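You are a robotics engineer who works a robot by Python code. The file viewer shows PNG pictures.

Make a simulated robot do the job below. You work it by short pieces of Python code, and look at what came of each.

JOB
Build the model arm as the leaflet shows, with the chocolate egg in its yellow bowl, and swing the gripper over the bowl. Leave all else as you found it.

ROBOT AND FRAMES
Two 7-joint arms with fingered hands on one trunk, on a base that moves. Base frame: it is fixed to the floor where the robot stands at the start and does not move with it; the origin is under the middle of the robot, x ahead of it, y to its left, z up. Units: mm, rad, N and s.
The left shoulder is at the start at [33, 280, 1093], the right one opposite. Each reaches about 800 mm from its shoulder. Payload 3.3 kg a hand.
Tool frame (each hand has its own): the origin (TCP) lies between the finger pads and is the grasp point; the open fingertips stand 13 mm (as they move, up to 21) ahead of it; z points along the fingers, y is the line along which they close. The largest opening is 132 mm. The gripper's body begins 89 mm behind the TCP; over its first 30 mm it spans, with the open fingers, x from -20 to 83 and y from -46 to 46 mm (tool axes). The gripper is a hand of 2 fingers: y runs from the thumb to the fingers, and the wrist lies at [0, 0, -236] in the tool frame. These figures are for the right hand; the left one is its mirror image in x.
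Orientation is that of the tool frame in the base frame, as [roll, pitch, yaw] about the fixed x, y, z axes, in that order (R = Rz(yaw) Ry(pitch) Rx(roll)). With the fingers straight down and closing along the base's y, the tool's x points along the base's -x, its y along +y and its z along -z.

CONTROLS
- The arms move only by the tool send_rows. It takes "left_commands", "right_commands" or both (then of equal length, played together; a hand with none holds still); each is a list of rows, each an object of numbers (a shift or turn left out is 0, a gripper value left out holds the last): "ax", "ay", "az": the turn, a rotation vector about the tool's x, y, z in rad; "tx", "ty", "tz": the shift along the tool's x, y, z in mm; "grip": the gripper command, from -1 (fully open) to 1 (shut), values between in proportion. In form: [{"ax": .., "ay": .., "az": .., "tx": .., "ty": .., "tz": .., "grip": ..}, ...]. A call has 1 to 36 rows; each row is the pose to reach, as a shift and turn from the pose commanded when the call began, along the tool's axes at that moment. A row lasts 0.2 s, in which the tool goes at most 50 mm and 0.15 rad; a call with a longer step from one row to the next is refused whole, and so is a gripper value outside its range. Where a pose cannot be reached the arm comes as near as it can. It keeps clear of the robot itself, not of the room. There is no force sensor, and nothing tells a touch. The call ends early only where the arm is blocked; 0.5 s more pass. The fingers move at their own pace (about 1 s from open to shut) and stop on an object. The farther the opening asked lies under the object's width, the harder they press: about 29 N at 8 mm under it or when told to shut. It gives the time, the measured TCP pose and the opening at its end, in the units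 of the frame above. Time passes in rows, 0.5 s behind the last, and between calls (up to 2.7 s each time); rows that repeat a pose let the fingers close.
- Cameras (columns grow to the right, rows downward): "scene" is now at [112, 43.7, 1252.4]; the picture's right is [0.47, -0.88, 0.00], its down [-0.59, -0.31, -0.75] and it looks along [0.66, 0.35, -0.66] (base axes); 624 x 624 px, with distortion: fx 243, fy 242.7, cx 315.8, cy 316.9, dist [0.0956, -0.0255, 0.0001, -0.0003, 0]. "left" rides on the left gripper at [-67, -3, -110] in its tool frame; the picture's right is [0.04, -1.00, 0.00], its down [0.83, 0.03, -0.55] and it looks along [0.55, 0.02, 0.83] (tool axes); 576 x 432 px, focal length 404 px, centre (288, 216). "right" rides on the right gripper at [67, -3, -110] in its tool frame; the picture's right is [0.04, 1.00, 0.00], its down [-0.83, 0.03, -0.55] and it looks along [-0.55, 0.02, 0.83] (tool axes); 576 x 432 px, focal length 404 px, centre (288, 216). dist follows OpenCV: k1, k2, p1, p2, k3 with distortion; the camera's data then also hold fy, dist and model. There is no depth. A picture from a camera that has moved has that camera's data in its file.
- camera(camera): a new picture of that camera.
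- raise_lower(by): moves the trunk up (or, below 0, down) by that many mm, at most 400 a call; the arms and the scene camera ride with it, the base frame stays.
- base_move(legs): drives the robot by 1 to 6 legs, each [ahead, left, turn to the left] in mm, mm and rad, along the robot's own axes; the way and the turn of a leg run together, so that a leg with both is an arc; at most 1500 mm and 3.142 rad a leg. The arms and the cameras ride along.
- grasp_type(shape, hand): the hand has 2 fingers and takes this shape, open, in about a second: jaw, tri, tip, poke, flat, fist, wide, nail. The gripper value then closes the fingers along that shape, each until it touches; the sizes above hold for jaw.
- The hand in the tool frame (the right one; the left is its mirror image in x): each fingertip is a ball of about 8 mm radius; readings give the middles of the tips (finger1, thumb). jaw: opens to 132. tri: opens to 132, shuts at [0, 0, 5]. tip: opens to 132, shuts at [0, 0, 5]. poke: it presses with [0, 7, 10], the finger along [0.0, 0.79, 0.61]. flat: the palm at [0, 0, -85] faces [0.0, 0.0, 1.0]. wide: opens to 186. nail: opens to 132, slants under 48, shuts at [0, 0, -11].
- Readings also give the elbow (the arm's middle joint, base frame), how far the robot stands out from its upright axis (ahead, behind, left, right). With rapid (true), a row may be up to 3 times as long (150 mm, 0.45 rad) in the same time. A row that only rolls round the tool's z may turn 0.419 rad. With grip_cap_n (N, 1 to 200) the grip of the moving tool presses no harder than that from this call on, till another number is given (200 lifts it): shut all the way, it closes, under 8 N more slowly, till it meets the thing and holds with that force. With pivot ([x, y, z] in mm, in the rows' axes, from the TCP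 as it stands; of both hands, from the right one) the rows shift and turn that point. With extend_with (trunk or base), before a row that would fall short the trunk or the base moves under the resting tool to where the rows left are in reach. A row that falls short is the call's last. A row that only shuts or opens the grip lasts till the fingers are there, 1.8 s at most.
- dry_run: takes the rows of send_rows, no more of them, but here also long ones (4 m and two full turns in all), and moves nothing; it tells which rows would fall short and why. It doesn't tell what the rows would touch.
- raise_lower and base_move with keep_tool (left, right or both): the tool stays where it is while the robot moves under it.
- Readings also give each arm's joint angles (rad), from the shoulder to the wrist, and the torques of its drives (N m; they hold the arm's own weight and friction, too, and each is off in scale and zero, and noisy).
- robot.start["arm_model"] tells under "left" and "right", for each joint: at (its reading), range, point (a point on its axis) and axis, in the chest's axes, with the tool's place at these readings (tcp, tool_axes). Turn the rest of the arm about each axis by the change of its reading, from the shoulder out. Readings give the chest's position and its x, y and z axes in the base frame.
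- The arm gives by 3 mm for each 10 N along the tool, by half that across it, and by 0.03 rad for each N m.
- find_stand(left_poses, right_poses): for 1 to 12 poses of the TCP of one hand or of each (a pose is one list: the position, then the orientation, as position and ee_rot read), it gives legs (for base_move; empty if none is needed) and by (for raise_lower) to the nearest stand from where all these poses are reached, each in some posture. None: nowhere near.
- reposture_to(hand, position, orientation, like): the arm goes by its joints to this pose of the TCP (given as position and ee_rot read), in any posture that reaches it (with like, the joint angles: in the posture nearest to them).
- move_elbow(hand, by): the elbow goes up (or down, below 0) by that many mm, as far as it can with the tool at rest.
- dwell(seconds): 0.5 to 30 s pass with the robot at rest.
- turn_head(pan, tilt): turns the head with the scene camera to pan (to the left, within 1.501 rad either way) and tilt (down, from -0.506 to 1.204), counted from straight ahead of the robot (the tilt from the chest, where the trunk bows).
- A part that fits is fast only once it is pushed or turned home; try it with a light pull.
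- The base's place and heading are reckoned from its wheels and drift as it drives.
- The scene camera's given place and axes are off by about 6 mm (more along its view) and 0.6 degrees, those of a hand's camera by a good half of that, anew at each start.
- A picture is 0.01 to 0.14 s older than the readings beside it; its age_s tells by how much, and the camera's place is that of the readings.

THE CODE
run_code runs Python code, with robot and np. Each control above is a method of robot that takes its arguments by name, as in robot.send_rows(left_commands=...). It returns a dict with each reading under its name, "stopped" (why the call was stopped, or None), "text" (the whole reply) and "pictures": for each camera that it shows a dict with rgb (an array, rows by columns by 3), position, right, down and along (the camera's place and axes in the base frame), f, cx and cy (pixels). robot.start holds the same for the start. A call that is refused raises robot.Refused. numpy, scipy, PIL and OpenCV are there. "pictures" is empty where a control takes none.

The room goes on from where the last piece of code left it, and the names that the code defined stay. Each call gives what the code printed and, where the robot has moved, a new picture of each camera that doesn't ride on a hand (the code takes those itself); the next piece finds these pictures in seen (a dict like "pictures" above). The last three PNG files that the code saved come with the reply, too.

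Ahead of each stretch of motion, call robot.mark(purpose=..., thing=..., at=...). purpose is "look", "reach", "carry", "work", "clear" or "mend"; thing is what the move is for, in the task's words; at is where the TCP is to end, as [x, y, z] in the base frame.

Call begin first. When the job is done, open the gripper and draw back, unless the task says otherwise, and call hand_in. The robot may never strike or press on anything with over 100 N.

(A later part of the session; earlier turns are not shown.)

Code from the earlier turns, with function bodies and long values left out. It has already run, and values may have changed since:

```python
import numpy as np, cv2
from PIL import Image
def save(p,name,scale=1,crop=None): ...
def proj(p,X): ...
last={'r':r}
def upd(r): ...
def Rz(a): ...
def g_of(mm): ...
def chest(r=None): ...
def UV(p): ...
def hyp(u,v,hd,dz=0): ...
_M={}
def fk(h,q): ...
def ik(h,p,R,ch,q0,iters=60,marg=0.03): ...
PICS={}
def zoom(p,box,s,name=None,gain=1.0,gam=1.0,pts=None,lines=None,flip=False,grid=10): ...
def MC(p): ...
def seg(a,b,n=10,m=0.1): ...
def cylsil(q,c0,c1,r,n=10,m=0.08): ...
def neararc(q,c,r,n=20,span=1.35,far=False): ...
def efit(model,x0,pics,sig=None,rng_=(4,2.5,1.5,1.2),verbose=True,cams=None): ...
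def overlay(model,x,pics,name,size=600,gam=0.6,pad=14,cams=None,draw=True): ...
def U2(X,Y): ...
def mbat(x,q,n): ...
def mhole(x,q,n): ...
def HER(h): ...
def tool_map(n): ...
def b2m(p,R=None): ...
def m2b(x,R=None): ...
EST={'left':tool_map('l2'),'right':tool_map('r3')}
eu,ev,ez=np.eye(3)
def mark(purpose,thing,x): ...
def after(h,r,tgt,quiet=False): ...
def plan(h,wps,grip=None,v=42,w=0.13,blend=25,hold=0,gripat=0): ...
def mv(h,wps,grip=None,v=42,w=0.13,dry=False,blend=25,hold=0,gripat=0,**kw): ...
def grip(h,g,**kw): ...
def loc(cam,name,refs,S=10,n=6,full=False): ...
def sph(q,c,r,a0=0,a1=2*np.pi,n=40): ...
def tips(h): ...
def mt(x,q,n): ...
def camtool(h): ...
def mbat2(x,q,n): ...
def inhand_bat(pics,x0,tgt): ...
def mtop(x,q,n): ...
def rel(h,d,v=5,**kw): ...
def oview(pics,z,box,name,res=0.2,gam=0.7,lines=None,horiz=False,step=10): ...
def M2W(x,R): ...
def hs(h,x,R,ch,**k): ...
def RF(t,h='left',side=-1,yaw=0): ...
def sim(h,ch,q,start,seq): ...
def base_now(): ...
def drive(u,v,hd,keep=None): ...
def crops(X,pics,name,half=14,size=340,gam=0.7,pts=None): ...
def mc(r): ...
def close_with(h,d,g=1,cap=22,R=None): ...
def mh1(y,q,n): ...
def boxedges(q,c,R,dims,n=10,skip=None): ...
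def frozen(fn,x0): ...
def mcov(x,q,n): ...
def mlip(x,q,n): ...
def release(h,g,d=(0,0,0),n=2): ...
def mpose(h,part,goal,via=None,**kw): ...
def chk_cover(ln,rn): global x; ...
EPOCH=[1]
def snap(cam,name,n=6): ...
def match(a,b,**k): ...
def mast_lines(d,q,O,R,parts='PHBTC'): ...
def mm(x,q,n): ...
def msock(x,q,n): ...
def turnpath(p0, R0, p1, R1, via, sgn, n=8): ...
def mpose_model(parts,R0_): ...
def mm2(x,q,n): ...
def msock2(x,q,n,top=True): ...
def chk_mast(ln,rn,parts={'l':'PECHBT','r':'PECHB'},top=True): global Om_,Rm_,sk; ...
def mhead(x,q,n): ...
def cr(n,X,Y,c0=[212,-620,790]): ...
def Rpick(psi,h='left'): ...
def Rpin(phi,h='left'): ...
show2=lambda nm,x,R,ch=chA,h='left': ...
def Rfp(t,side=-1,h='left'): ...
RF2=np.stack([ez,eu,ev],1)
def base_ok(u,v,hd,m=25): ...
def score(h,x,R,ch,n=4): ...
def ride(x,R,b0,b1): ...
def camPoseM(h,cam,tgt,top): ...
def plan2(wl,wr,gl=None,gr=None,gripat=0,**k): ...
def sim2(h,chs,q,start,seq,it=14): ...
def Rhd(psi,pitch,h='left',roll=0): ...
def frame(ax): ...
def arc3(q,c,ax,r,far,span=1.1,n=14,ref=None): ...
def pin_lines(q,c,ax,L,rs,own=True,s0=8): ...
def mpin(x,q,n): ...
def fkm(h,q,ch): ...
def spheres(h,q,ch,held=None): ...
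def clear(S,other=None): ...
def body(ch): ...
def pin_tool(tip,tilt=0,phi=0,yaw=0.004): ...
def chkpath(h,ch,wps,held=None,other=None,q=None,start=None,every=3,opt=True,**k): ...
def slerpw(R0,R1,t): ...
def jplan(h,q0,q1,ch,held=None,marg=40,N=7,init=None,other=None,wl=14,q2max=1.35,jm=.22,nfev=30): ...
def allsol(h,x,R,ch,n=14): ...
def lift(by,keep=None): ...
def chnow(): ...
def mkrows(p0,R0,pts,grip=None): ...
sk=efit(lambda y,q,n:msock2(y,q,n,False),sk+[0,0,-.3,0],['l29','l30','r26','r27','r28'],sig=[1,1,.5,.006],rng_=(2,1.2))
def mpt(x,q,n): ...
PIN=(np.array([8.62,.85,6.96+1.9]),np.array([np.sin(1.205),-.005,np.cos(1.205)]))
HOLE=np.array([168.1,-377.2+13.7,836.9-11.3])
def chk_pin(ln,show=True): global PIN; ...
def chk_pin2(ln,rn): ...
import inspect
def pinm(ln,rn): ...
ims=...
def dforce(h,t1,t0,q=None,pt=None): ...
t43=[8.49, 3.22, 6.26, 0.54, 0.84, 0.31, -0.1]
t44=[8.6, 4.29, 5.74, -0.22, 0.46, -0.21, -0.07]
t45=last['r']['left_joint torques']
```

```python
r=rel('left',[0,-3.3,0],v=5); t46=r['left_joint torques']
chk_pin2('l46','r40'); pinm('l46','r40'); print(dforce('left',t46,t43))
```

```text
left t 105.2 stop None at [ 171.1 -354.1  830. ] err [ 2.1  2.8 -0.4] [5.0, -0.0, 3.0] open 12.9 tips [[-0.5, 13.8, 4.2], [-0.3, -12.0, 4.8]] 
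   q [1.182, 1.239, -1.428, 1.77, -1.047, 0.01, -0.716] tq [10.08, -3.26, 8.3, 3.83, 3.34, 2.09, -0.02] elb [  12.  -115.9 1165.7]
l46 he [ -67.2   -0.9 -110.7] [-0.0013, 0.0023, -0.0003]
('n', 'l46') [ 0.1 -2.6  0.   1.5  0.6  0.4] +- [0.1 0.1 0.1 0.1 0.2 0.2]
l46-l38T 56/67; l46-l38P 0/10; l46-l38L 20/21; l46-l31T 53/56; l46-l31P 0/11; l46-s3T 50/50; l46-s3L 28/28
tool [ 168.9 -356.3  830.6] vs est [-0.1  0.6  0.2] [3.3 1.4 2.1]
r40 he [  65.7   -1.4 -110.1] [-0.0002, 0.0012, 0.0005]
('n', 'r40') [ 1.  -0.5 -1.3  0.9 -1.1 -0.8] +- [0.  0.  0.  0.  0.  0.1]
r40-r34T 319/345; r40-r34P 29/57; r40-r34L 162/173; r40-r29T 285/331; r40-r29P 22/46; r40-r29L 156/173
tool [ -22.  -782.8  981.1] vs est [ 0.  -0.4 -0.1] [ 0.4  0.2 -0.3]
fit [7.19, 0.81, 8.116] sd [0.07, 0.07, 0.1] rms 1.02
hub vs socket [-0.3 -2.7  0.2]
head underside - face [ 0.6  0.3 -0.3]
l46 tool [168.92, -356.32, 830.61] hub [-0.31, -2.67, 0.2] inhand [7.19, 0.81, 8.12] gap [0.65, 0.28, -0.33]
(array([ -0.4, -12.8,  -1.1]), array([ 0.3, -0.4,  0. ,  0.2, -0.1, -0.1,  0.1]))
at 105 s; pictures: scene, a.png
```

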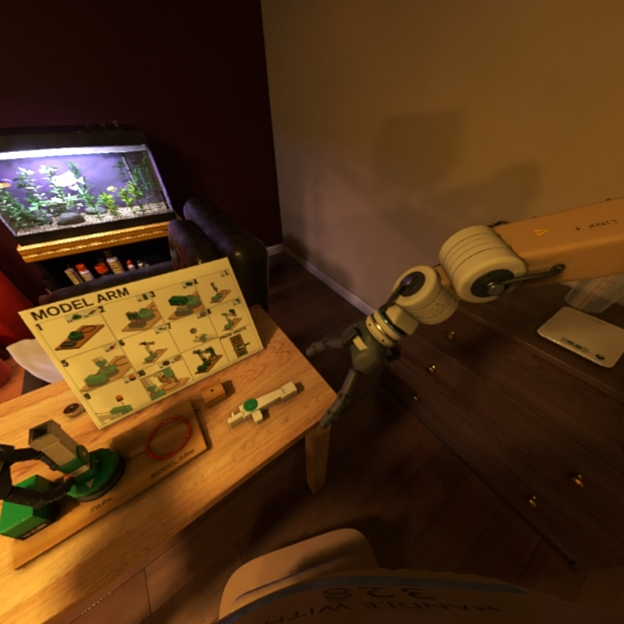

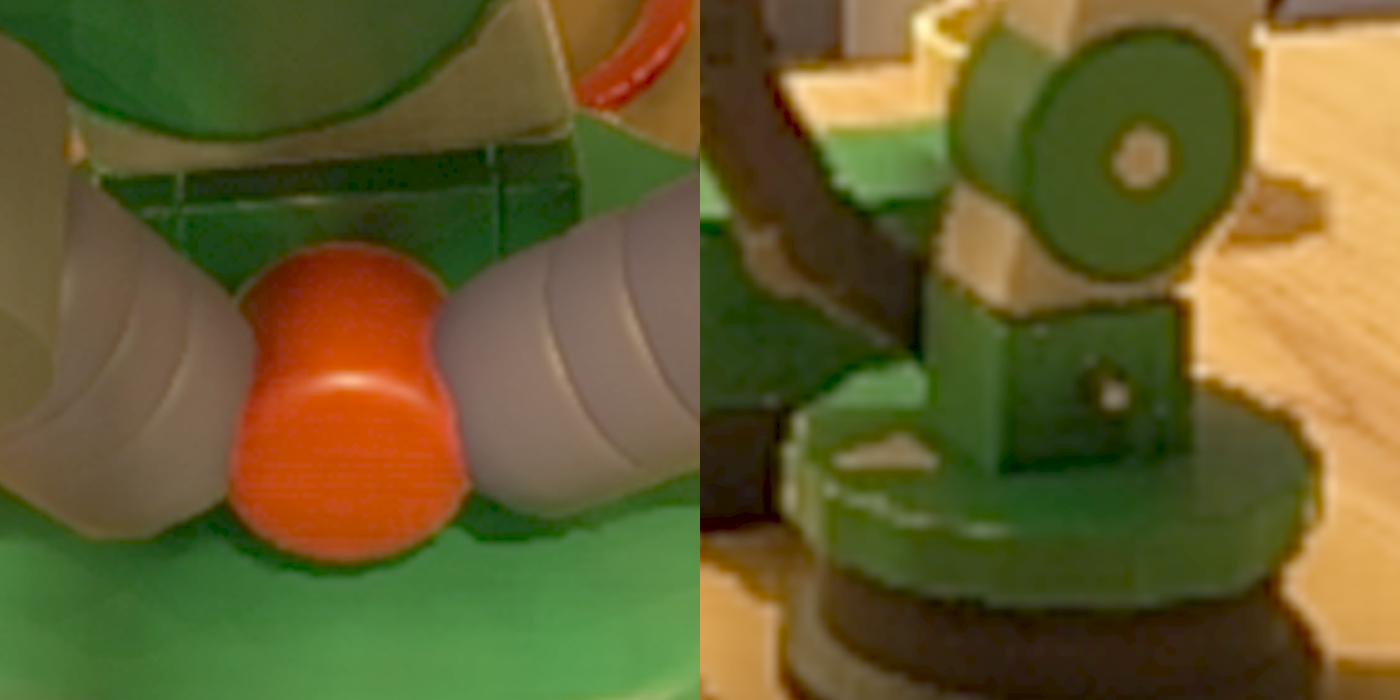

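```python
print(EPOCH)
EPOCH[0]+=1; PICS['l46']['ep']=PICS['r40']['ep']=EPOCH[0]
sk_old=sk.copy(); HOLE_old=HOLE.copy()
sk=sk+np.array([-0.2,-2.55,0,0]); HOLE=HOLE+np.array([-0.2,-2.55,0])
mark('work','red pin (light pull to check it holds)',[168.9,-355.5,830.6])
r=rel('left',[0,9.5,0],v=5); t47=r['left_joint torques']
chk_pin2('l47','r41'); pinm('l47','r41'); print(dforce('left',t47,t43))
```

```text
[1]
left t 106.8 stop None at [ 169.3 -351.   830.4] err [ 0.4 -4.2 -0.2] [-10.0, -2.0, -8.0] open 13.0 tips [[-0.5, 13.8, 4.2], [-0.3, -12.0, 4.8]] 
   q [1.169, 1.258, -1.428, 1.768, -1.026, 0.028, -0.742] tq [7.83, 4.24, 5.1, 0.87, 0.11, 0.14, -0.03] elb [  10.8 -107.2 1167.9]
l47 he [ -66.3   -1.6 -109.5] [0.0009, 0.0005, -0.0022]
('n', 'l47') [-0.2 -1.7 -0.   0.   1.  -0.2] +- [0.1 0.1 0.1 0.1 0.2 0.2]
l47-l38T 58/66; l47-l38L 20/22; l47-l31T 55/59; l47-s3T 53/53; l47-s3L 31/31
tool [ 167.8 -353.7  830.1] vs est [-1.1 -6.8 -0.5] [-10.9  -1.9  -6.6]
r41 he [  67.1   -2.1 -110.4] [-0.0013, 0.0029, -0.002]
('n', 'r41') [ 0.8 -0.1 -0.8  0.1 -0.  -1.4] +- [0. 0. 0. 0. 0. 0.]
r41-r34T 306/342; r41-r34L 158/176; r41-r29T 299/338; r41-r29L 164/175
tool [ -22.2 -783.2  981.3] vs est [-0.2 -0.4  0.1] [ 0.1 -0.3 -0.1]
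fit [8.051, 0.752, 8.101] sd [0.07, 0.08, 0.1] rms 1.1
hub vs socket [-0.1 -0.1  0.2]
head underside - face [-0.5  2.  -0.4]
l47 tool [167.85, -353.67, 830.14] hub [-0.09, -0.08, 0.25] inhand [8.05, 0.75, 8.1] gap [-0.45, 2.04, -0.42]
(array([-1.6,  2. , -0.3]), array([ 0.3,  0.2, -0.2,  0.5,  0. , -0.1,  0.1]))
at 107 s; pictures: scene, a.png
```

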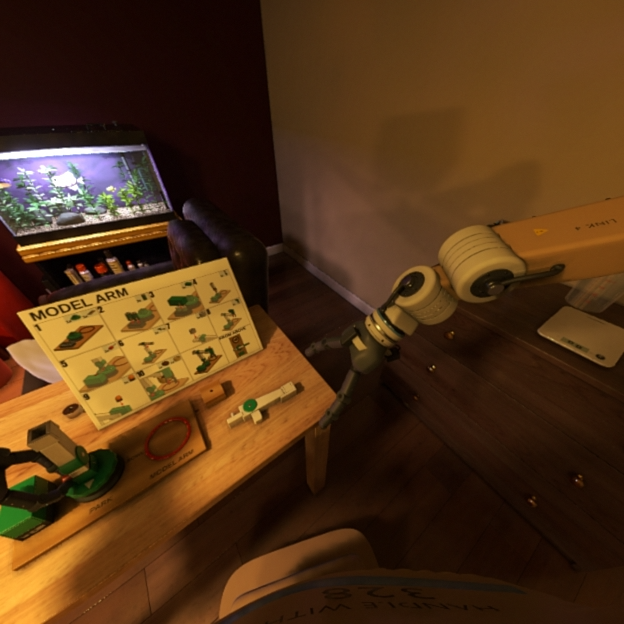

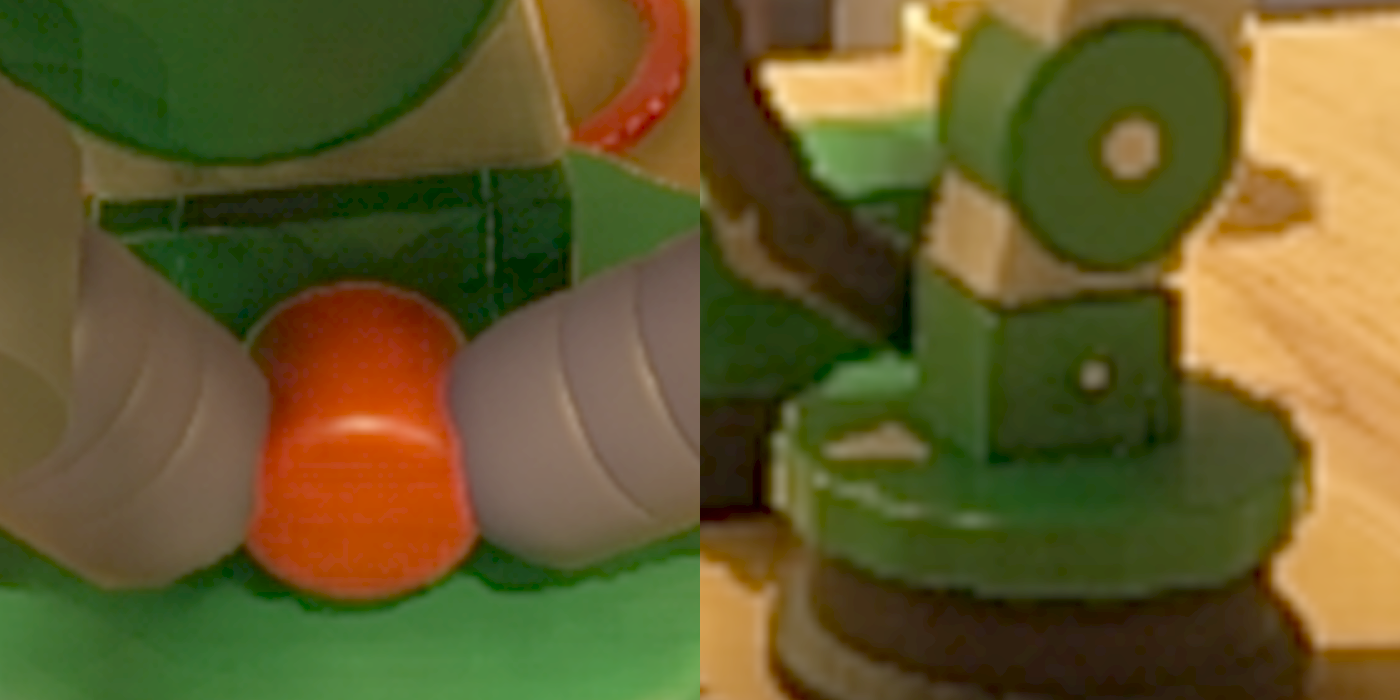

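```python
def leafview(n,v0,v1,a0,a1,res=0.1,gam=.8):
    q=MC(n); A,V=np.meshgrid(np.arange(a1,a0,-res),np.arange(v1,v0,-res),indexing='ij')
    X=np.c_[285+A.ravel()*np.sin(.524),V.ravel(),762+A.ravel()*np.cos(.524)]
    uv=proj(q,X).reshape(A.shape+(2,)).astype(np.float32)
    im=cv2.remap(q['rgb'],uv[...,0],uv[...,1],cv2.INTER_CUBIC); return (255*(im/255.)**gam).astype(np.uint8)
ims=[leafview(n,-500,-375,70,190,res=.25) for n in ['h1','l25','l45','l38','r41','s3'] if 'n' in PICS[n]]
while len(ims)<6: ims.append(np.zeros_like(ims[0]))
Image.fromarray(np.vstack([np.hstack(ims[:3]),np.hstack(ims[3:])])).save('a.png')
zoom(PICS['h1'],(405,140,545,255),8,'b.png',flip=True,gam=.8);
```

```text
at 107 s; pictures: a.png, b.png
```

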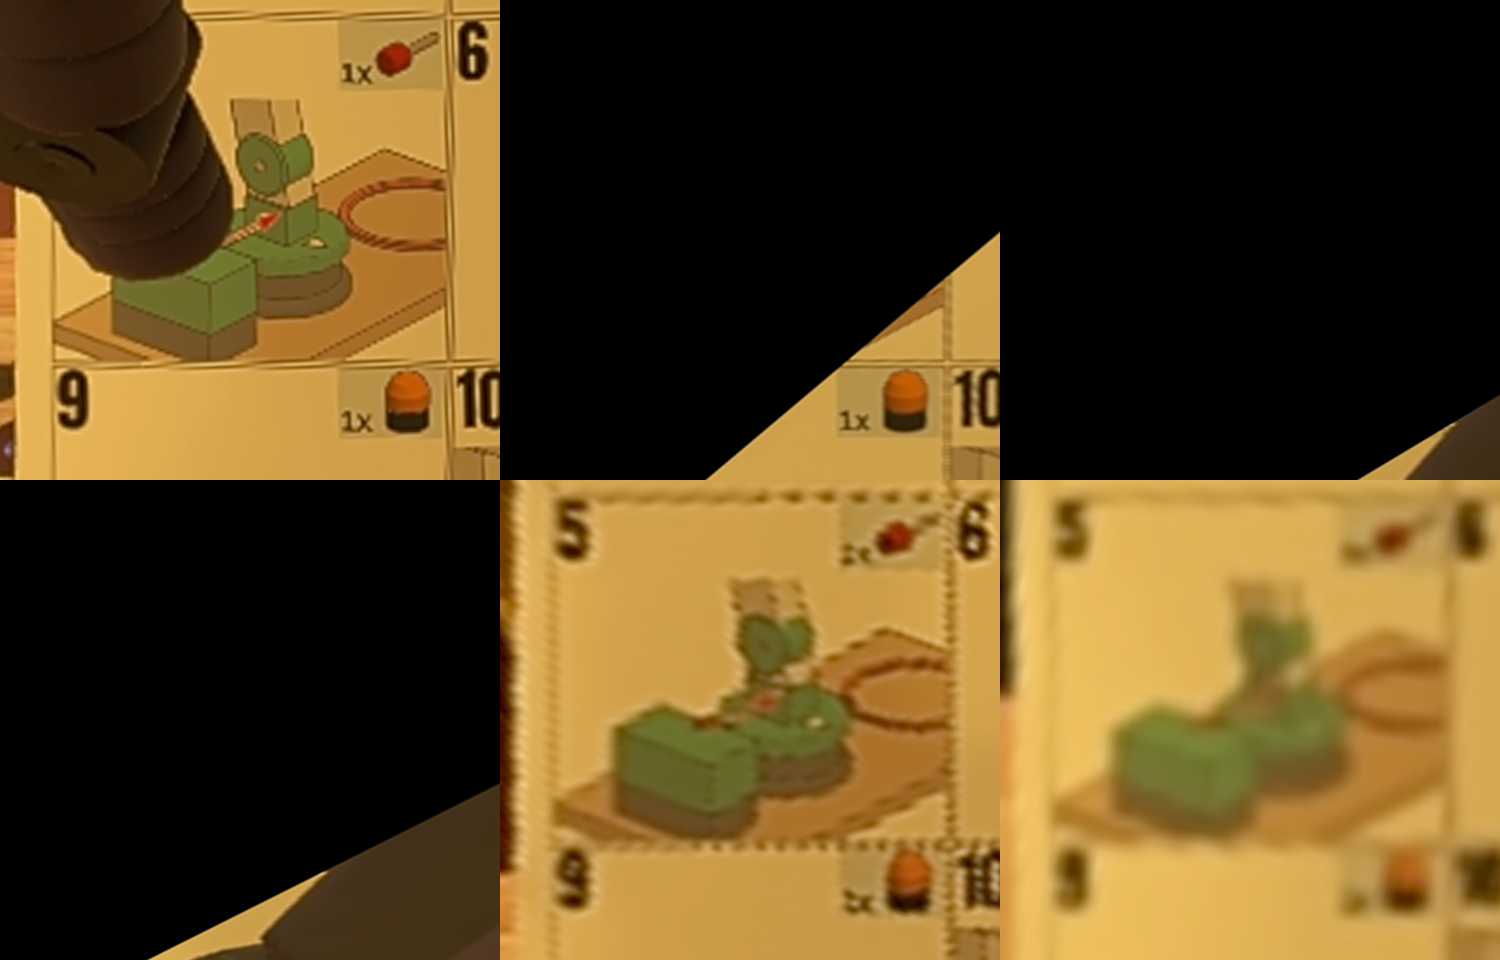

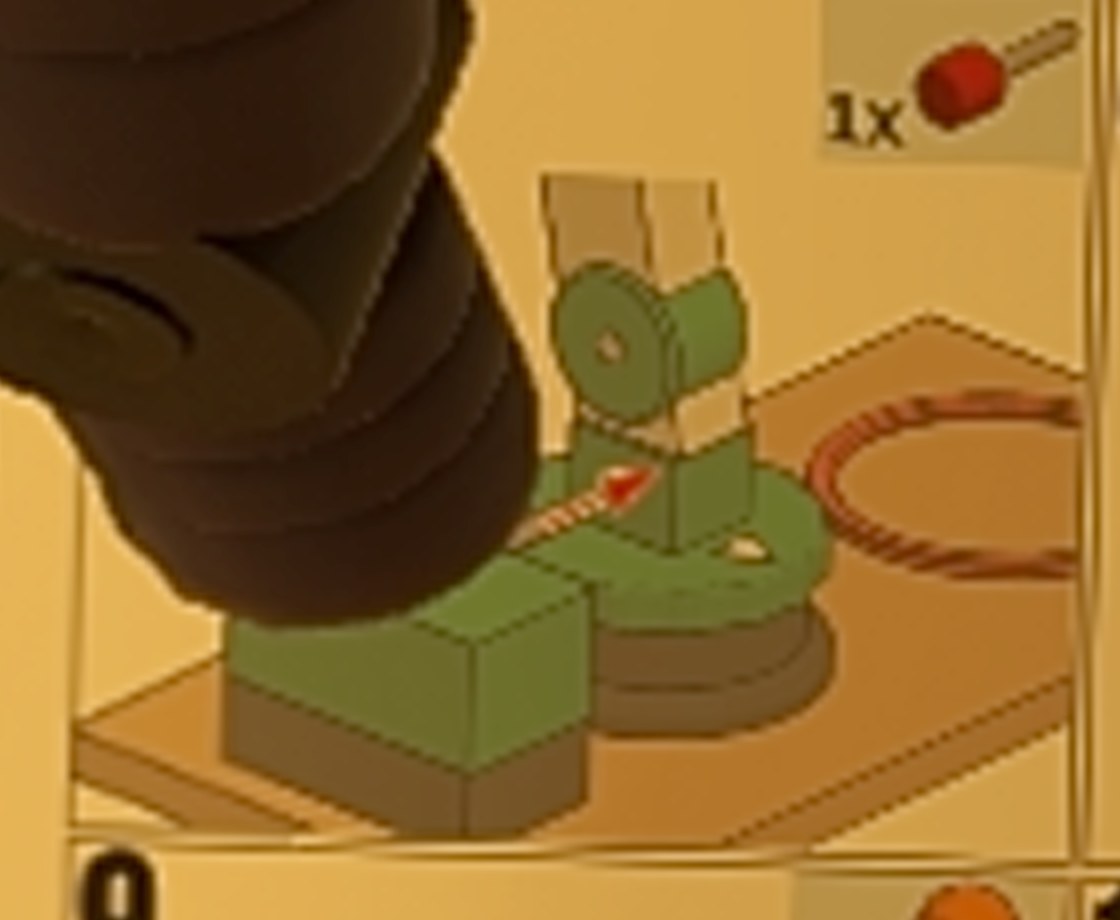

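```python
p,R=EST['left']; t=np.array([168.2,-336.3,829.9])
mark('work','red pin (press home with the fingertips)',t+[0,-5.5,0])
rows=mkrows(p,R,[(p,R),(p+(t-p)*.45,R),(t,R),(t,R)])
for i,g in enumerate([g_of(26),g_of(26),g_of(26),1]): rows[i]['grip']=float(g)
r=upd(robot.send_rows(left_commands=rows,grip_cap_n=16)); after('left',r,(t,R)); t48=r['left_joint torques']
loc('left','l48',['l38','l31','s3','l47']); loc('right','r42',['r34','r29','r41'])
def pinw(ln,rn=None,x0=(0,2,0)):
    def m(x,q,n): return pin_lines(q,HOLE+np.array(x[:3]),-ev,31.2,2.85)[-2:-1]+[arc3(q,HOLE+np.array(x[:3])+ev*14.9,-ev,6.6,False,span=1.0)]
    xx=efit(m,x0,[ln],sig=[1,2,.02],rng_=(4,2,1.2)); overlay(m,xx,[ln],'b.png',pad=40,gam=.45); return xx
pinw('l48'); save(PICS['l48'],'a.png',2)
```

```text
left t 110.1 stop None at [ 169.1 -333.6  830.2] err [0.9 2.7 0.3] [1.0, 2.0, -1.0] open 0.1 tips [[-0.1, 7.5, 5.0], [-0.5, -4.8, 4.6]] 
   q [1.159, 1.299, -1.426, 1.756, -1.021, 0.058, -0.787] tq [8.5, 3.81, 5.84, 0.58, 0.46, 0.22, -0.04] elb [   0.5 -101.2 1176. ]
l48 he [ -67.7   -1.  -110.3] [0.0017, -0.0007, 0.0002]
('n', 'l48') [ 0.2 -2.3  0.2 -0.7  0.6  1.1] +- [0.1 0.  0.  0.1 0.1 0.1]
l48-l38T 57/61; l48-l38L 16/16; l48-l31T 50/53; l48-s3T 48/48; l48-s3L 26/27; l48-l47T 56/75; l48-l47P 9/17; l48-l47L 20/22
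tool [ 167.5 -335.2  830.4] vs est [-0.7  1.1  0.5] [ 0.7  1.  -0.8]
r42 he [  67.    -2.1 -110.5] [-0.0013, 0.0031, -0.0018]
('n', 'r42') [ 0.9 -0.1 -0.9  0.3 -0.1 -1.3] +- [0. 0. 0. 0. 0. 0.]
r42-r34T 318/345; r42-r34L 159/176; r42-r29T 299/342; r42-r29L 159/174; r42-r41T 366/371; r42-r41P 85/85; r42-r41L 175/176
tool [ -22.1 -783.1  981.2] vs est [ 0.1  0.1 -0.1] [ 0.1  0.1 -0. ]
fit [-0.636, 1.496, 0.0] sd [0.07, 0.08, 0.02] rms 0.67
at 110 s; pictures: scene, b.png, a.png
```

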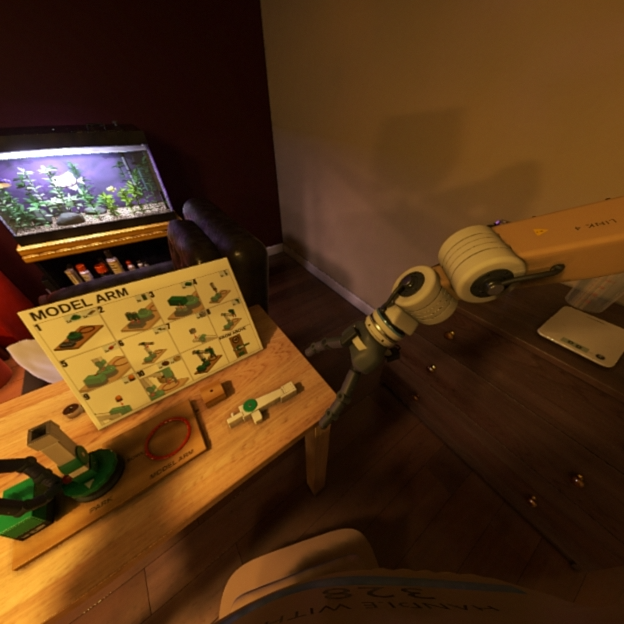

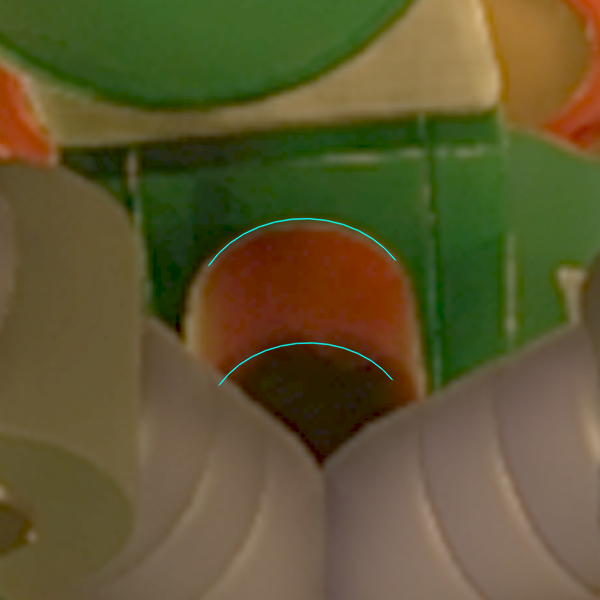

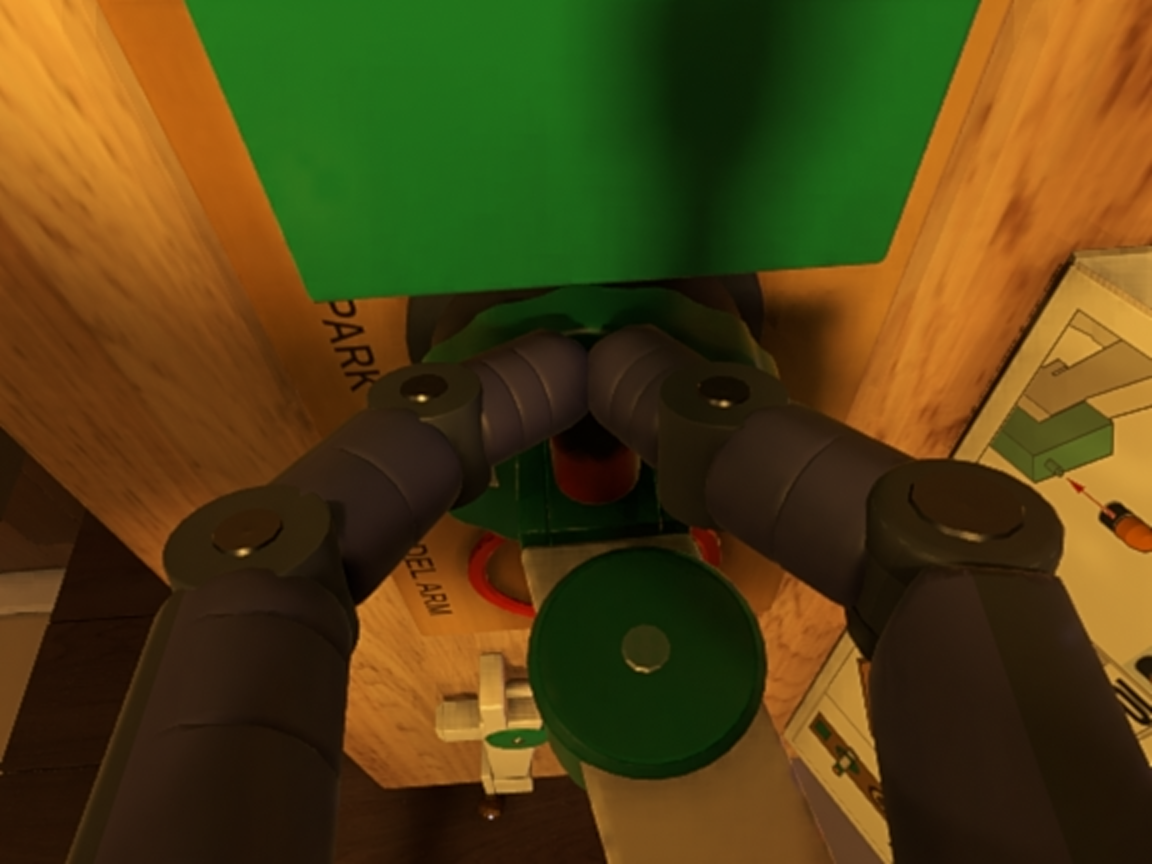

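```python
p,R=EST['left']
r=mv('left',[(np.array([168.8,-347.3,830.2]),R)],v=5); t49=r['left_joint torques']
loc('left','l49',['l38','l31','s3','l47']); loc('right','r43',['r34','r29','r41'])
xh=efit(mpose_model('H',Rz(.004)),np.r_[sk[:3],0,0,0],['l49','r43'],sig=[2,2,.5,.001,.001,.001],rng_=(4,2,1.2),verbose=False); print('hub',np.round(xh[:3]-sk[:3],2).tolist())
pinw('l49',x0=(0,0,0)); print(dforce('left',t49,t48))
ims=[]
for rn in ('r40','r42','r43'):
    q=MC(rn); cc=proj(q,HOLE+[0,-27,0]); ims.append(zoom(q,(cc[0]-14,cc[1]-14,cc[0]+14,cc[1]+14),18,gam=.5,flip=True))
Image.fromarray(np.hstack([cv2.resize(i,(432,432)) for i in ims])).save('a.png')
```

```text
left t 111.3 stop None at [ 170.  -342.1  828.8] err [ 1.2  5.2 -1.4] [5.0, 1.0, 2.0] open 0.1 tips [[-0.5, 7.0, 5.1], [-0.3, -3.0, 3.8]] 
   q [1.161, 1.272, -1.422, 1.758, -1.028, 0.037, -0.763] tq [9.02, -0.17, 6.58, 1.97, 1.67, 1.0, 0.0] elb [   6.4 -105.3 1168.9]
l49 he [ -66.9   -2.2 -110.5] [0.0006, 0.002, 0.0007]
('n', 'l49') [-1.1 -1.5 -0.6  0.7  0.1  0.9] +- [0.1 0.  0.  0.1 0.2 0.1]
l49-l38T 48/52; l49-l38L 14/15; l49-l31T 44/45; l49-s3T 40/40; l49-s3L 23/23; l49-l47T 66/81; l49-l47P 10/15; l49-l47L 17/19
tool [ 168.2 -343.5  828.8] vs est [-0.6  3.8 -1.4] [3.8 0.2 2. ]
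r43 he [  67.    -2.2 -110.9] [0.0001, 0.002, -0.0006]
('n', 'r43') [ 0.2 -0.5 -1.1  1.3 -1.4  0.3] +- [0. 0. 0. 0. 0. 0.]
r43-r34T 308/357; r43-r34L 156/174; r43-r29T 285/334; r43-r29L 160/174; r43-r41T 335/362; r43-r41P 77/80; r43-r41L 164/175
tool [ -22.  -782.5  981.3] vs est [0.  0.6 0.1] [-0.5 -0.   0.4]
hub [-0.11, -0.2, 0.26]
fit [-0.217, -0.161, 0.0] sd [0.08, 0.09, 0.02] rms 0.57
(array([ 0.6, -7.1, -2.9]), array([ 0.3, -0.6,  0.1, -0.1, -0.1, -0.1,  0. ]))
at 111 s; pictures: scene, b.png, a.png
```

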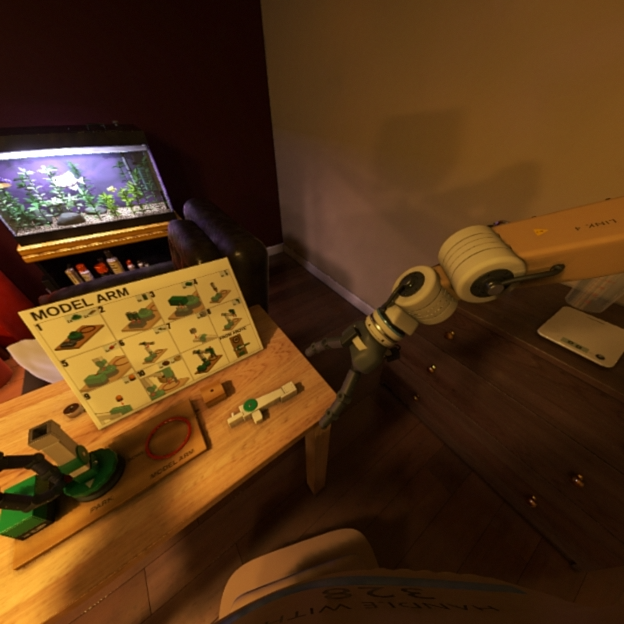

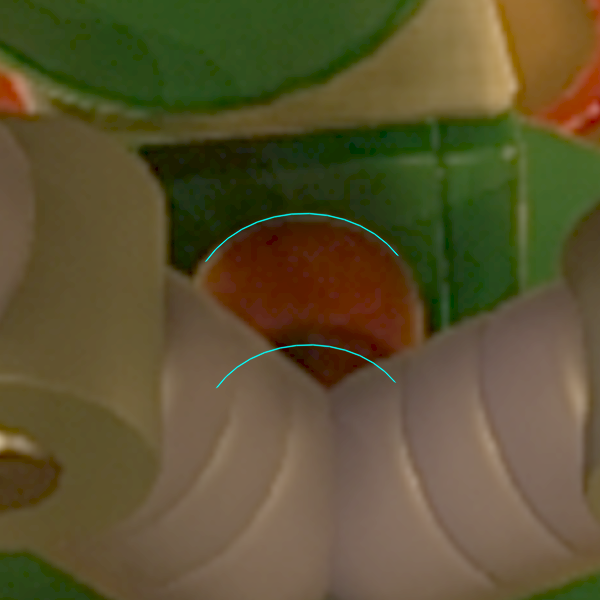

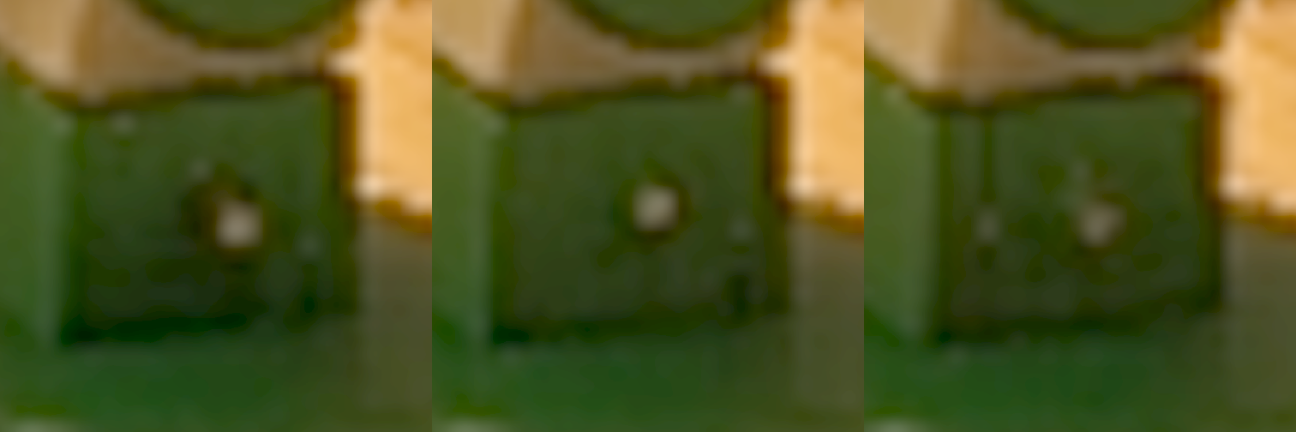

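```python
loc('scene','s6',['s3','s5'])
c=np.array([120,-710,776.]); ims=[]
def crop(n,c,r,size=500,gam=.6):
    q=MC(n); cc=proj(q,c); d=np.linalg.norm(q['position']-c); h=r*q['f']/((c-q['position'])@q['along']); flip=bool(q['down'][2]>0)
    im=cv2.resize(zoom(q,(cc[0]-h,cc[1]-h,cc[0]+h,cc[1]+h),size/(2*h),gam=gam,flip=flip),(size,size)); cv2.putText(im,n,(5,20),0,.7,(255,255,255),2); return im
def grid(ims,k,name):
    ims=list(ims)
    while len(ims)%k: ims.append(np.zeros_like(ims[0]))
    Image.fromarray(np.vstack([np.hstack(ims[i:i+k]) for i in range(0,len(ims),k)])).save(name)
grid([crop(n,c,100) for n in ['l31','l32','l48','r29','r43','s6']],3,'a.png')
vis=[]
for n in PICS:
    if 'n' not in PICS[n]: continue
    q=MC(n); d=(c-q['position'])@q['along']
    if d>30:
        uv=proj(q,c); H,W_=q['rgb'].shape[:2]
        if 0<uv[0]<W_ and 0<uv[1]<H: vis.append((n,round(d),q['position'].round().tolist()))
print(vis)
```

```text
('n', 's6') [-0.  -0.1 -1.4  0.2 -0.   0.1] +- [0.2 0.2 0.3 0.2 0.4 0.2]
s6-s3T 275/282; s6-s3L 371/371; s6-s5T 235/260; s6-s5L 363/363
[('s2', 732, [-278.0, -196.0, 1251.0]), ('s3', 567, [-152.0, -426.0, 1251.0]), ('s4', 560, [-102.0, -445.0, 1252.0]), ('l25', 494, [195.0, -267.0, 992.0]), ('l26', 489, [194.0, -264.0, 982.0]), ('l27', 482, [194.0, -267.0, 972.0]), ('l28', 475, [194.0, -266.0, 957.0]), ('l29', 475, [195.0, -265.0, 956.0]), ('l30', 475, [194.0, -266.0, 959.0]), ('l31', 531, [125.0, -193.0, 963.0]), ('s5', 552, [-215.0, -634.0, 1251.0]), ('l32', 335, [39.0, -409.0, 963.0]), ('l37', 264, [149.0, -572.0, 1067.0]), ('l38', 467, [164.0, -228.0, 943.0]), ('l39', 451, [163.0, -233.0, 923.0]), ('l40', 462, [164.0, -235.0, 906.0]), ('l41', 446, [164.0, -255.0, 908.0]), ('l42', 445, [164.0, -256.0, 907.0]), ('l43', 446, [165.0, -255.0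, 907.0]), ('l44', 447, [166.0, -253.0, 906.0]), ('l45', 444, [164.0, -256.0, 907.0]), ('l46', 441, [164.0, -259.0, 908.0]), ('l47', 445, [163.0, -256.0, 906.0]), ('l48', 460, [163.0, -237.0, 907.0]), ('l49', 452, [164.0, -246.0, 906.0]), ('s6', 642, [-226.0, -627.0, 1371.0])]
at 111 s; pictures: a.png
```

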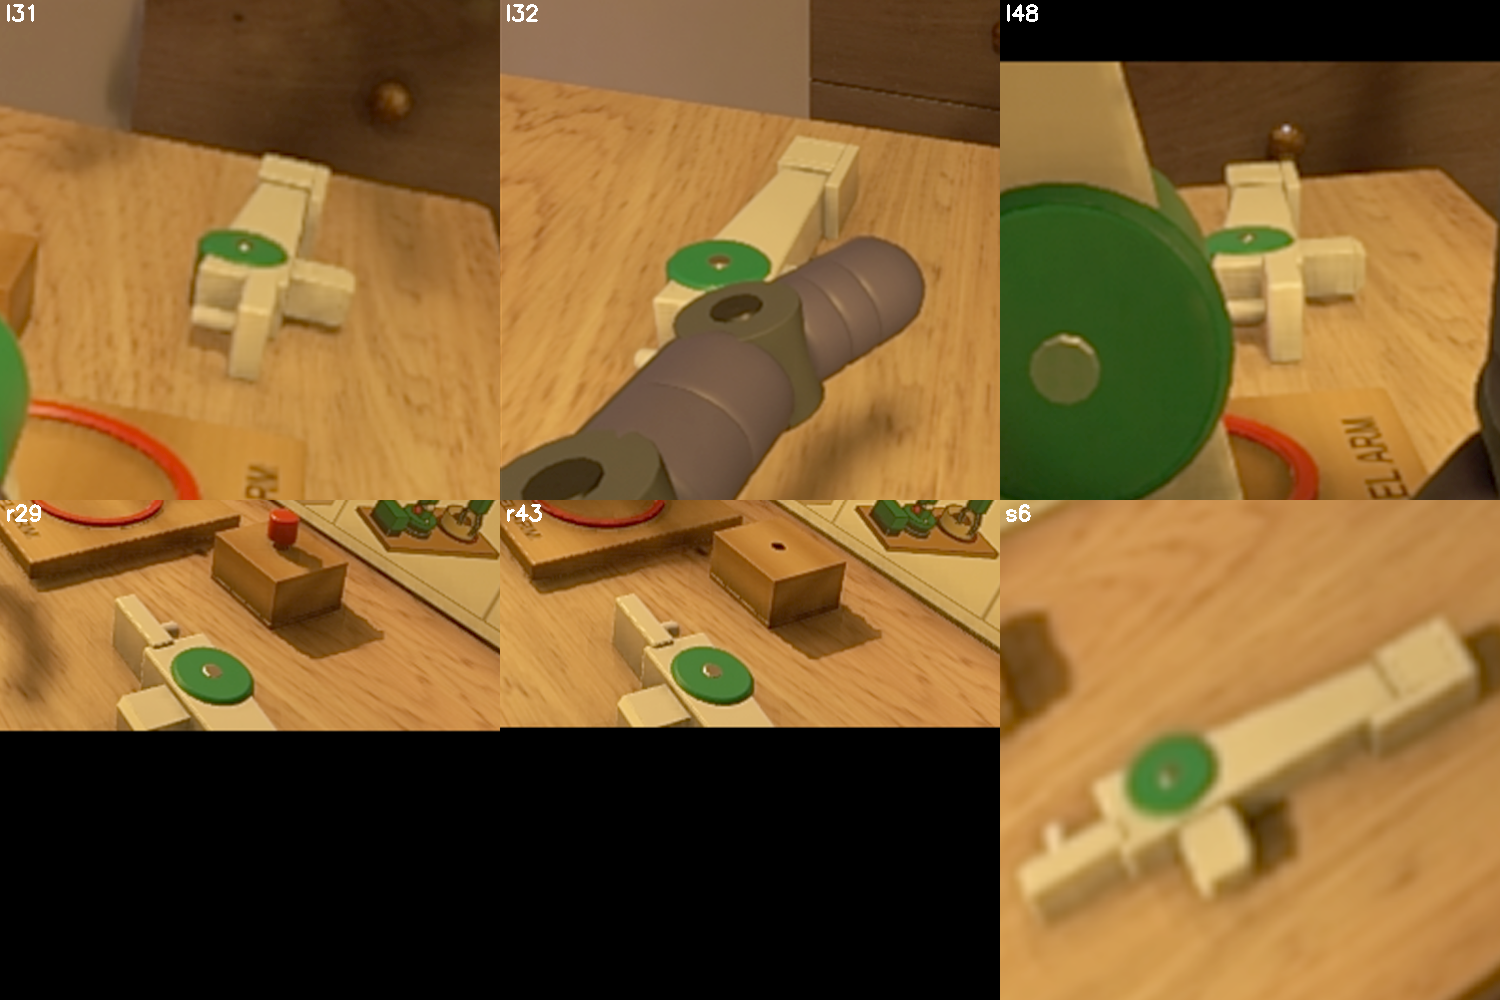

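```python
oview(['s6','r43','l32'],786,(70,150,-815,-605),'a.png',res=0.18,gam=.8)
```

```text
at 111 s; pictures: a.png
```

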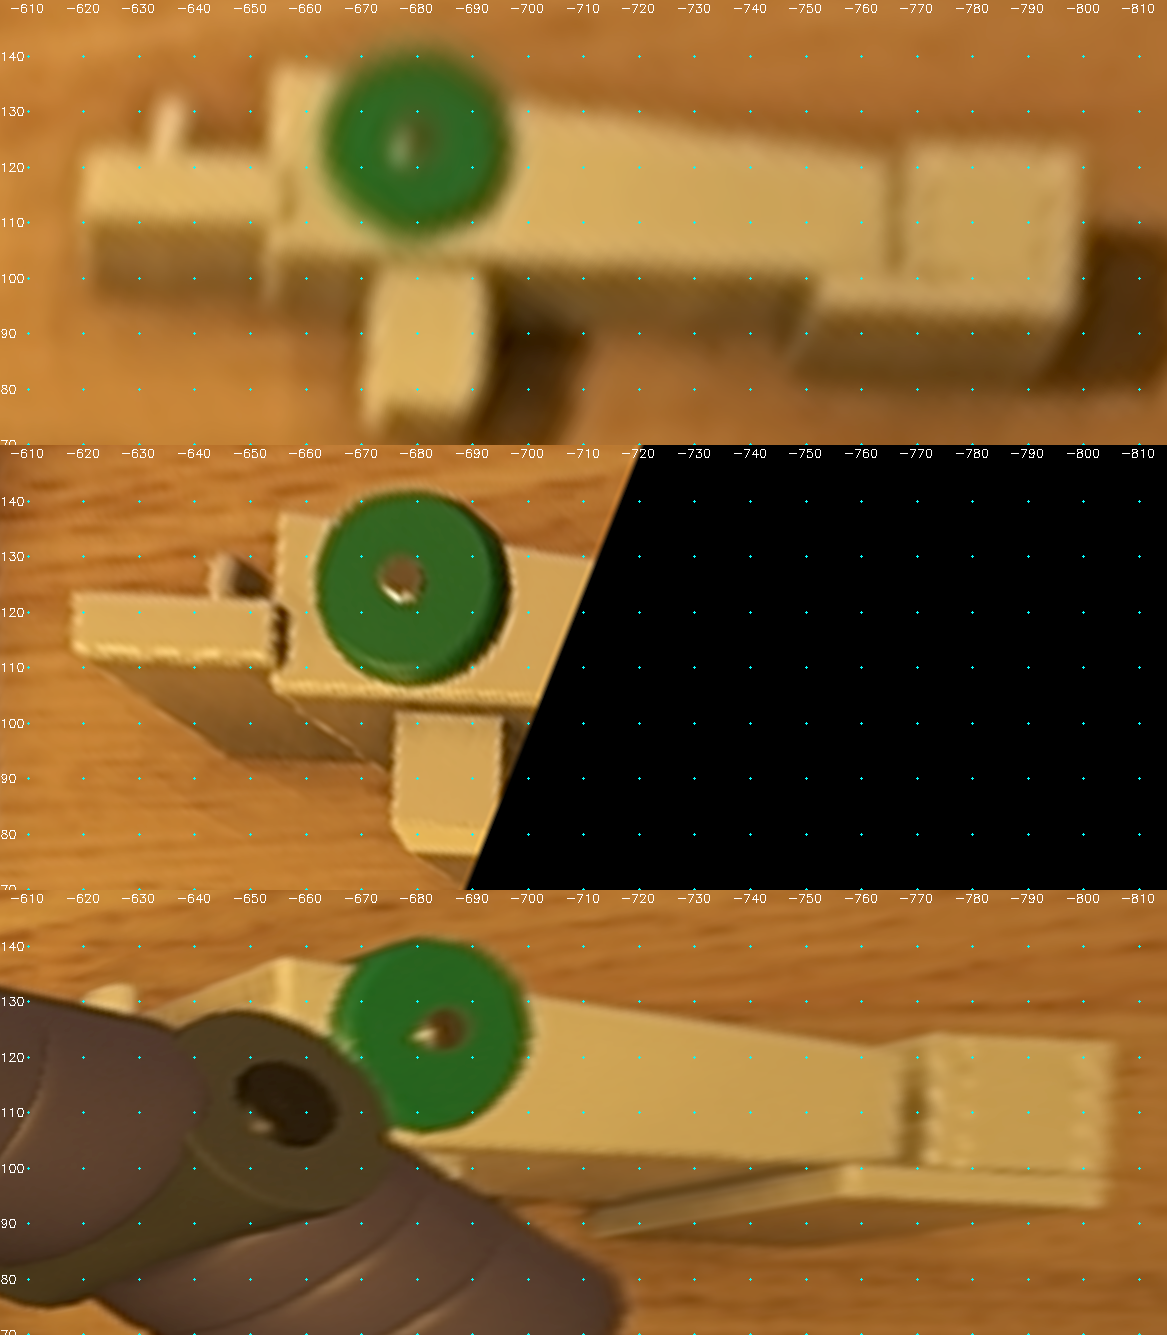

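```python
print(RF2, _M['left'][-2:])
ch=chnow(); q0=np.array(last['r']['left_joint angles'])
for side in (1,-1):
  for t in (-0.35,-0.15,0,0.2):
    Rp=Rz(-.05)@Rfp(t,side); Ri=RF2@Rfp(t,side)
    print('side',side,'tilt',t)
    print('  pick',allsol('left',(116,-709,779),Rp,ch)[:2])
    print('  insB',allsol('left',(158,-380,960),Ri,ch)[:2])
    print('  insA',allsol('left',(158,-380,960),Ri,hyp(-215,-392,-.28,120))[:2])
```

```text
[[0. 1. 0.]
 [0. 0. 1.]
 [1. 0. 0.]] (array([-1.2, -0.4, -2.6,  0. , -1.5, -2. , -3. ]), array([3. , 2.6, 2.6, 2.5, 1.5, 2. , 3. ]))
side 1 tilt -0.35
  pick [(0.5, [1.36, 0.1, -1.84, 1.11, -0.87, -0.01, -0.22], [71.0, -424.0, 1139.0]), (0.23, [0.7, -0.17, -0.17, 0.96, -1.21, -1.28, -1.35], [-24.0, -444.0, 1009.0])]
  insB [(0.32, [0.89, 1.08, -1.5, 0.94, 0.11, 1.69, -2.1], [16.0, -140.0, 1111.0])]
  insA [(0.82, [1.1, 0.95, -1.75, 1.63, 0.11, 0.94, -2.17], [116.0, 30.0, 1109.0])]
side 1 tilt -0.15
  pick [(0.23, [1.42, -0.17, -2.0, 0.79, -1.01, 0.18, -0.18], [37.0, -492.0, 1155.0]), (0.18, [0.88, -0.22, -0.34, 0.69, -1.14, -1.31, -1.28], [-4.0, -473.0, 1050.0])]
  insB [(0.59, [0.62, 1.22, -1.28, 1.2, 0.33, 1.42, -1.94], [-21.0, -103.0, 1114.0]), (0.11, [1.02, 1.02, -1.49, 0.8, -1.36, 1.64, 2.86], [35.0, -159.0, 1120.0])]
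  insA [(0.7, [0.96, 1.05, -1.68, 1.82, 0.19, 0.7, -2.2], [90.0, 57.0, 1104.0]), (0.6, [0.51, 0.98, -0.95, 1.81, -0.33, 0.69, -2.41], [51.0, 59.0, 1056.0])]
side 1 tilt 0
  pick [(0.09, [0.94, -0.31, -0.34, 0.54, -0.84, -1.45, -1.52], [-11.0, -498.0, 1069.0])]
  insB [(0.8, [0.52, 1.29, -1.33, 1.33, 0.65, 1.21, -1.78], [-37.0, -88.0, 1123.0]), (0.77, [0.17, 1.26, -0.7, 1.39, -0.05, 1.23, -2.23], [-55.0, -81.0, 1113.0])]
  insA [(0.57, [0.87, 1.09, -1.67, 1.94, 0.3, 0.51, -2.24], [75.0, 69.0, 1100.0]), (0.57, [0.41, 1.04, -0.99, 1.95, -0.1, 0.52, -2.37], [34.0, 74.0, 1059.0])]
side 1 tilt 0.2
  pick []
  insB [(0.93, [-0.04, 1.35, -0.76, 1.58, 0.49, 0.96, -1.97], [-73.0, -65.0, 1130.0]), (0.74, [-0.34, 1.2, -0.15, 1.6, -0.08, 0.98, -2.27], [-103.0, -64.0, 1101.0])]
  insA [(0.43, [0.72, 1.11, -1.64, 2.08, 0.45, 0.28, -2.35], [56.0, 77.0, 1088.0]), (0.43, [-0.05, 0.85, -0.45, 2.09, -0.3, 0.29, -2.53], [-41.0, 67.0, 1009.0])]
side -1 tilt -0.35
  pick [(0.33, [1.13, 0.1, -1.31, 1.0, -1.14, -0.33, 2.58], [55.0, -417.0, 1090.0]), (0.23, [0.69, -0.18, -0.15, 0.97, -1.2, -1.3, 1.77], [-27.0, -445.0, 1007.0])]
  insB [(0.32, [0.97, 1.08, -1.56, 0.93, -0.12, 1.69, 0.83], [22.0, -143.0, 1119.0])]
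  insA [(0.91, [0.76, 0.91, -1.12, 1.61, -0.51, 0.91, 0.66], [90.0, 31.0, 1067.0])]
side -1 tilt -0.15
  pick [(0.23, [1.29, -0.17, -1.57, 0.61, -1.22, -0.14, 2.64], [30.0, -491.0, 1129.0]), (0.16, [0.82, -0.24, -0.25, 0.77, -1.05, -1.42, 1.73], [-16.0, -473.0, 1037.0])]
  insB [(0.59, [0.61, 1.22, -1.23, 1.21, 0.19, 1.42, 1.09], [-22.0, -102.0, 1116.0]), (0.58, [0.62, 1.2, -1.05, 1.17, -0.48, 1.42, 0.58], [-16.0, -107.0, 1116.0])]
  insA [(0.72, [0.37, 0.89, -0.67, 1.8, -0.58, 0.66, 0.64], [35.0, 49.0, 1031.0]), (0.69, [0.91, 1.05, -1.6, 1.82, 0.14, 0.7, 0.92], [86.0, 58.0, 1099.0])]
side -1 tilt 0
  pick [(0.09, [0.94, -0.31, -0.34, 0.54, -0.84, -1.45, 1.62], [-11.0, -498.0, 1068.0])]
  insB [(0.8, [0.5, 1.29, -1.3, 1.34, 0.62, 1.21, 1.34], [-38.0, -88.0, 1123.0]), (0.8, [0.12, 1.19, -0.43, 1.34, -0.58, 1.21, 0.56], [-57.0, -87.0, 1097.0])]
  insA [(0.59, [0.12, 0.83, -0.44, 1.93, -0.57, 0.49, 0.62], [-8.0, 53.0, 1009.0]), (0.57, [0.77, 1.1, -1.52, 1.94, 0.21, 0.52, 0.87], [66.0, 72.0, 1092.0])]
side -1 tilt 0.2
  pick []
  insB [(0.92, [-0.2, 1.31, -0.5, 1.59, 0.31, 0.97, 1.08], [-84.0, -63.0, 1122.0]), (0.84, [-0.31, 1.05, 0.09, 1.57, -0.56, 0.95, 0.62], [-116.0, -76.0, 1069.0])]
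  insA [(0.43, [0.6, 1.11, -1.48, 2.09, 0.37, 0.29, 0.78], [45.0, 80.0, 1080.0]), (0.43, [-0.03, 0.88, -0.51, 2.09, -0.25, 0.29, 0.63], [-35.0, 70.0, 1015.0])]
at 111 s; pictures: none, as the robot has not moved
```

```python
import time
def Rt(psi,t,side=-1,h='left'):
    """hand tilted by t from straight down towards heading psi; side -1: camera behind (under), +1: camera ahead (on top)"""
    return Rz(psi)@RF(t,h,side)
def marg(x,R,ch,h='left',seeds=([1.0,.8,-1.3,1.6,-.3,.3,0],[.5,.5,-.4,1.6,-.3,-.5,0])):
    lo,hi=_M[h][-2:]; bst=(-1,None,None)
    for s in seeds:
        q,e,el=ik(h,*M2W(np.array(x,float),R),ch,s,iters=35)
        if e>1.5:
            s2=np.array(q); s2[6]=-np.sign(q[6])*2.0; q,e,el=ik(h,*M2W(np.array(x,float),R),ch,s2,iters=25)
        m=np.minimum(q-lo,hi-q); m[3]=min(hi[3]-q[3],q[3]-.35); mm=m.min() if e<1.5 and q[1]<1.5 else -1
        if mm>bst[0]: bst=(round(float(mm),2),np.round(q,2).tolist(),UV(el).round().tolist())
    return bst
POS={'Fins':((148,-380,960),RF2@Rfp(-.35,1)),
 'Npick':((375,-337,778),Rt(-.8,.65,1)),'Nplace':((236,-380,975),Rt(-.45,.65,1)),
 'Gpick':((163.5,-102,776),RF(0,'left',1)),'Gins':((66,-380,985),RF2@RF(0,'left',1)),
 'Bpick':((485,-112,778),Rt(0,.8,1)),'Bplace':((45,-380,1008),Rt(-1.5,.8,1))}
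t0=time.time()
for st in [(-215,-392,-.28),(-260,-450,-.2),(-300,-430,-.28),(-300,-480,-.15)]:
  for dz in (0,120,220):
    ch_=hyp(*st,dz); print(st,dz,{k:marg(*v,ch_)[0] for k,v in POS.items()})
print(time.time()-t0)
```

```text
(-215, -392, -0.28) 0 {'Fins': 0.55, 'Npick': 0.15, 'Nplace': 0.26, 'Gpick': 0.2, 'Gins': -1, 'Bpick': 0.52, 'Bplace': -1}
(-215, -392, -0.28) 120 {'Fins': 0.79, 'Npick': 0.6, 'Nplace': 0.24, 'Gpick': 0.38, 'Gins': 0.23, 'Bpick': 0.59, 'Bplace': -1}
(-215, -392, -0.28) 220 {'Fins': 0.75, 'Npick': 0.55, 'Nplace': 0.37, 'Gpick': 0.62, 'Gins': 0.62, 'Bpick': 0.11, 'Bplace': -1}
(-260, -450, -0.2) 0 {'Fins': 0.86, 'Npick': 0.28, 'Nplace': 0.39, 'Gpick': 0.22, 'Gins': 0.13, 'Bpick': 0.61, 'Bplace': -1}
(-260, -450, -0.2) 120 {'Fins': 0.78, 'Npick': 0.55, 'Nplace': 0.36, 'Gpick': 0.41, 'Gins': 0.43, 'Bpick': 0.09, 'Bplace': -1}
(-260, -450, -0.2) 220 {'Fins': 0.49, 'Npick': -1, 'Nplace': 0.5, 'Gpick': 0.54, 'Gins': 0.78, 'Bpick': -1, 'Bplace': 0.07}
(-300, -430, -0.28) 0 {'Fins': 0.89, 'Npick': 0.36, 'Nplace': 0.38, 'Gpick': 0.21, 'Gins': 0.2, 'Bpick': 0.56, 'Bplace': 0.03}
(-300, -430, -0.28) 120 {'Fins': 0.76, 'Npick': 0.45, 'Nplace': 0.44, 'Gpick': 0.41, 'Gins': 0.49, 'Bpick': -1, 'Bplace': -1}
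(-300, -430, -0.28) 220 {'Fins': 0.32, 'Npick': -1, 'Nplace': 0.57, 'Gpick': 0.56, 'Gins': 0.83, 'Bpick': -1, 'Bplace': 0.15}
(-300, -480, -0.15) 0 {'Fins': 0.69, 'Npick': 0.42, 'Nplace': 0.42, 'Gpick': 0.25, 'Gins': 0.36, 'Bpick': -1, 'Bplace': 0.09}
(-300, -480, -0.15) 120 {'Fins': 0.55, 'Npick': 0.11, 'Nplace': 0.16, 'Gpick': 0.44, 'Gins': 0.65, 'Bpick': -1, 'Bplace': -1}
(-300, -480, -0.15) 220 {'Fins': -1, 'Npick': -1, 'Nplace': 0.25, 'Gpick': 0.51, 'Gins': 0.96, 'Bpick': -1, 'Bplace': 0.27}
3.9842193126678467
at 111 s; pictures: none, as the robot has not moved
```

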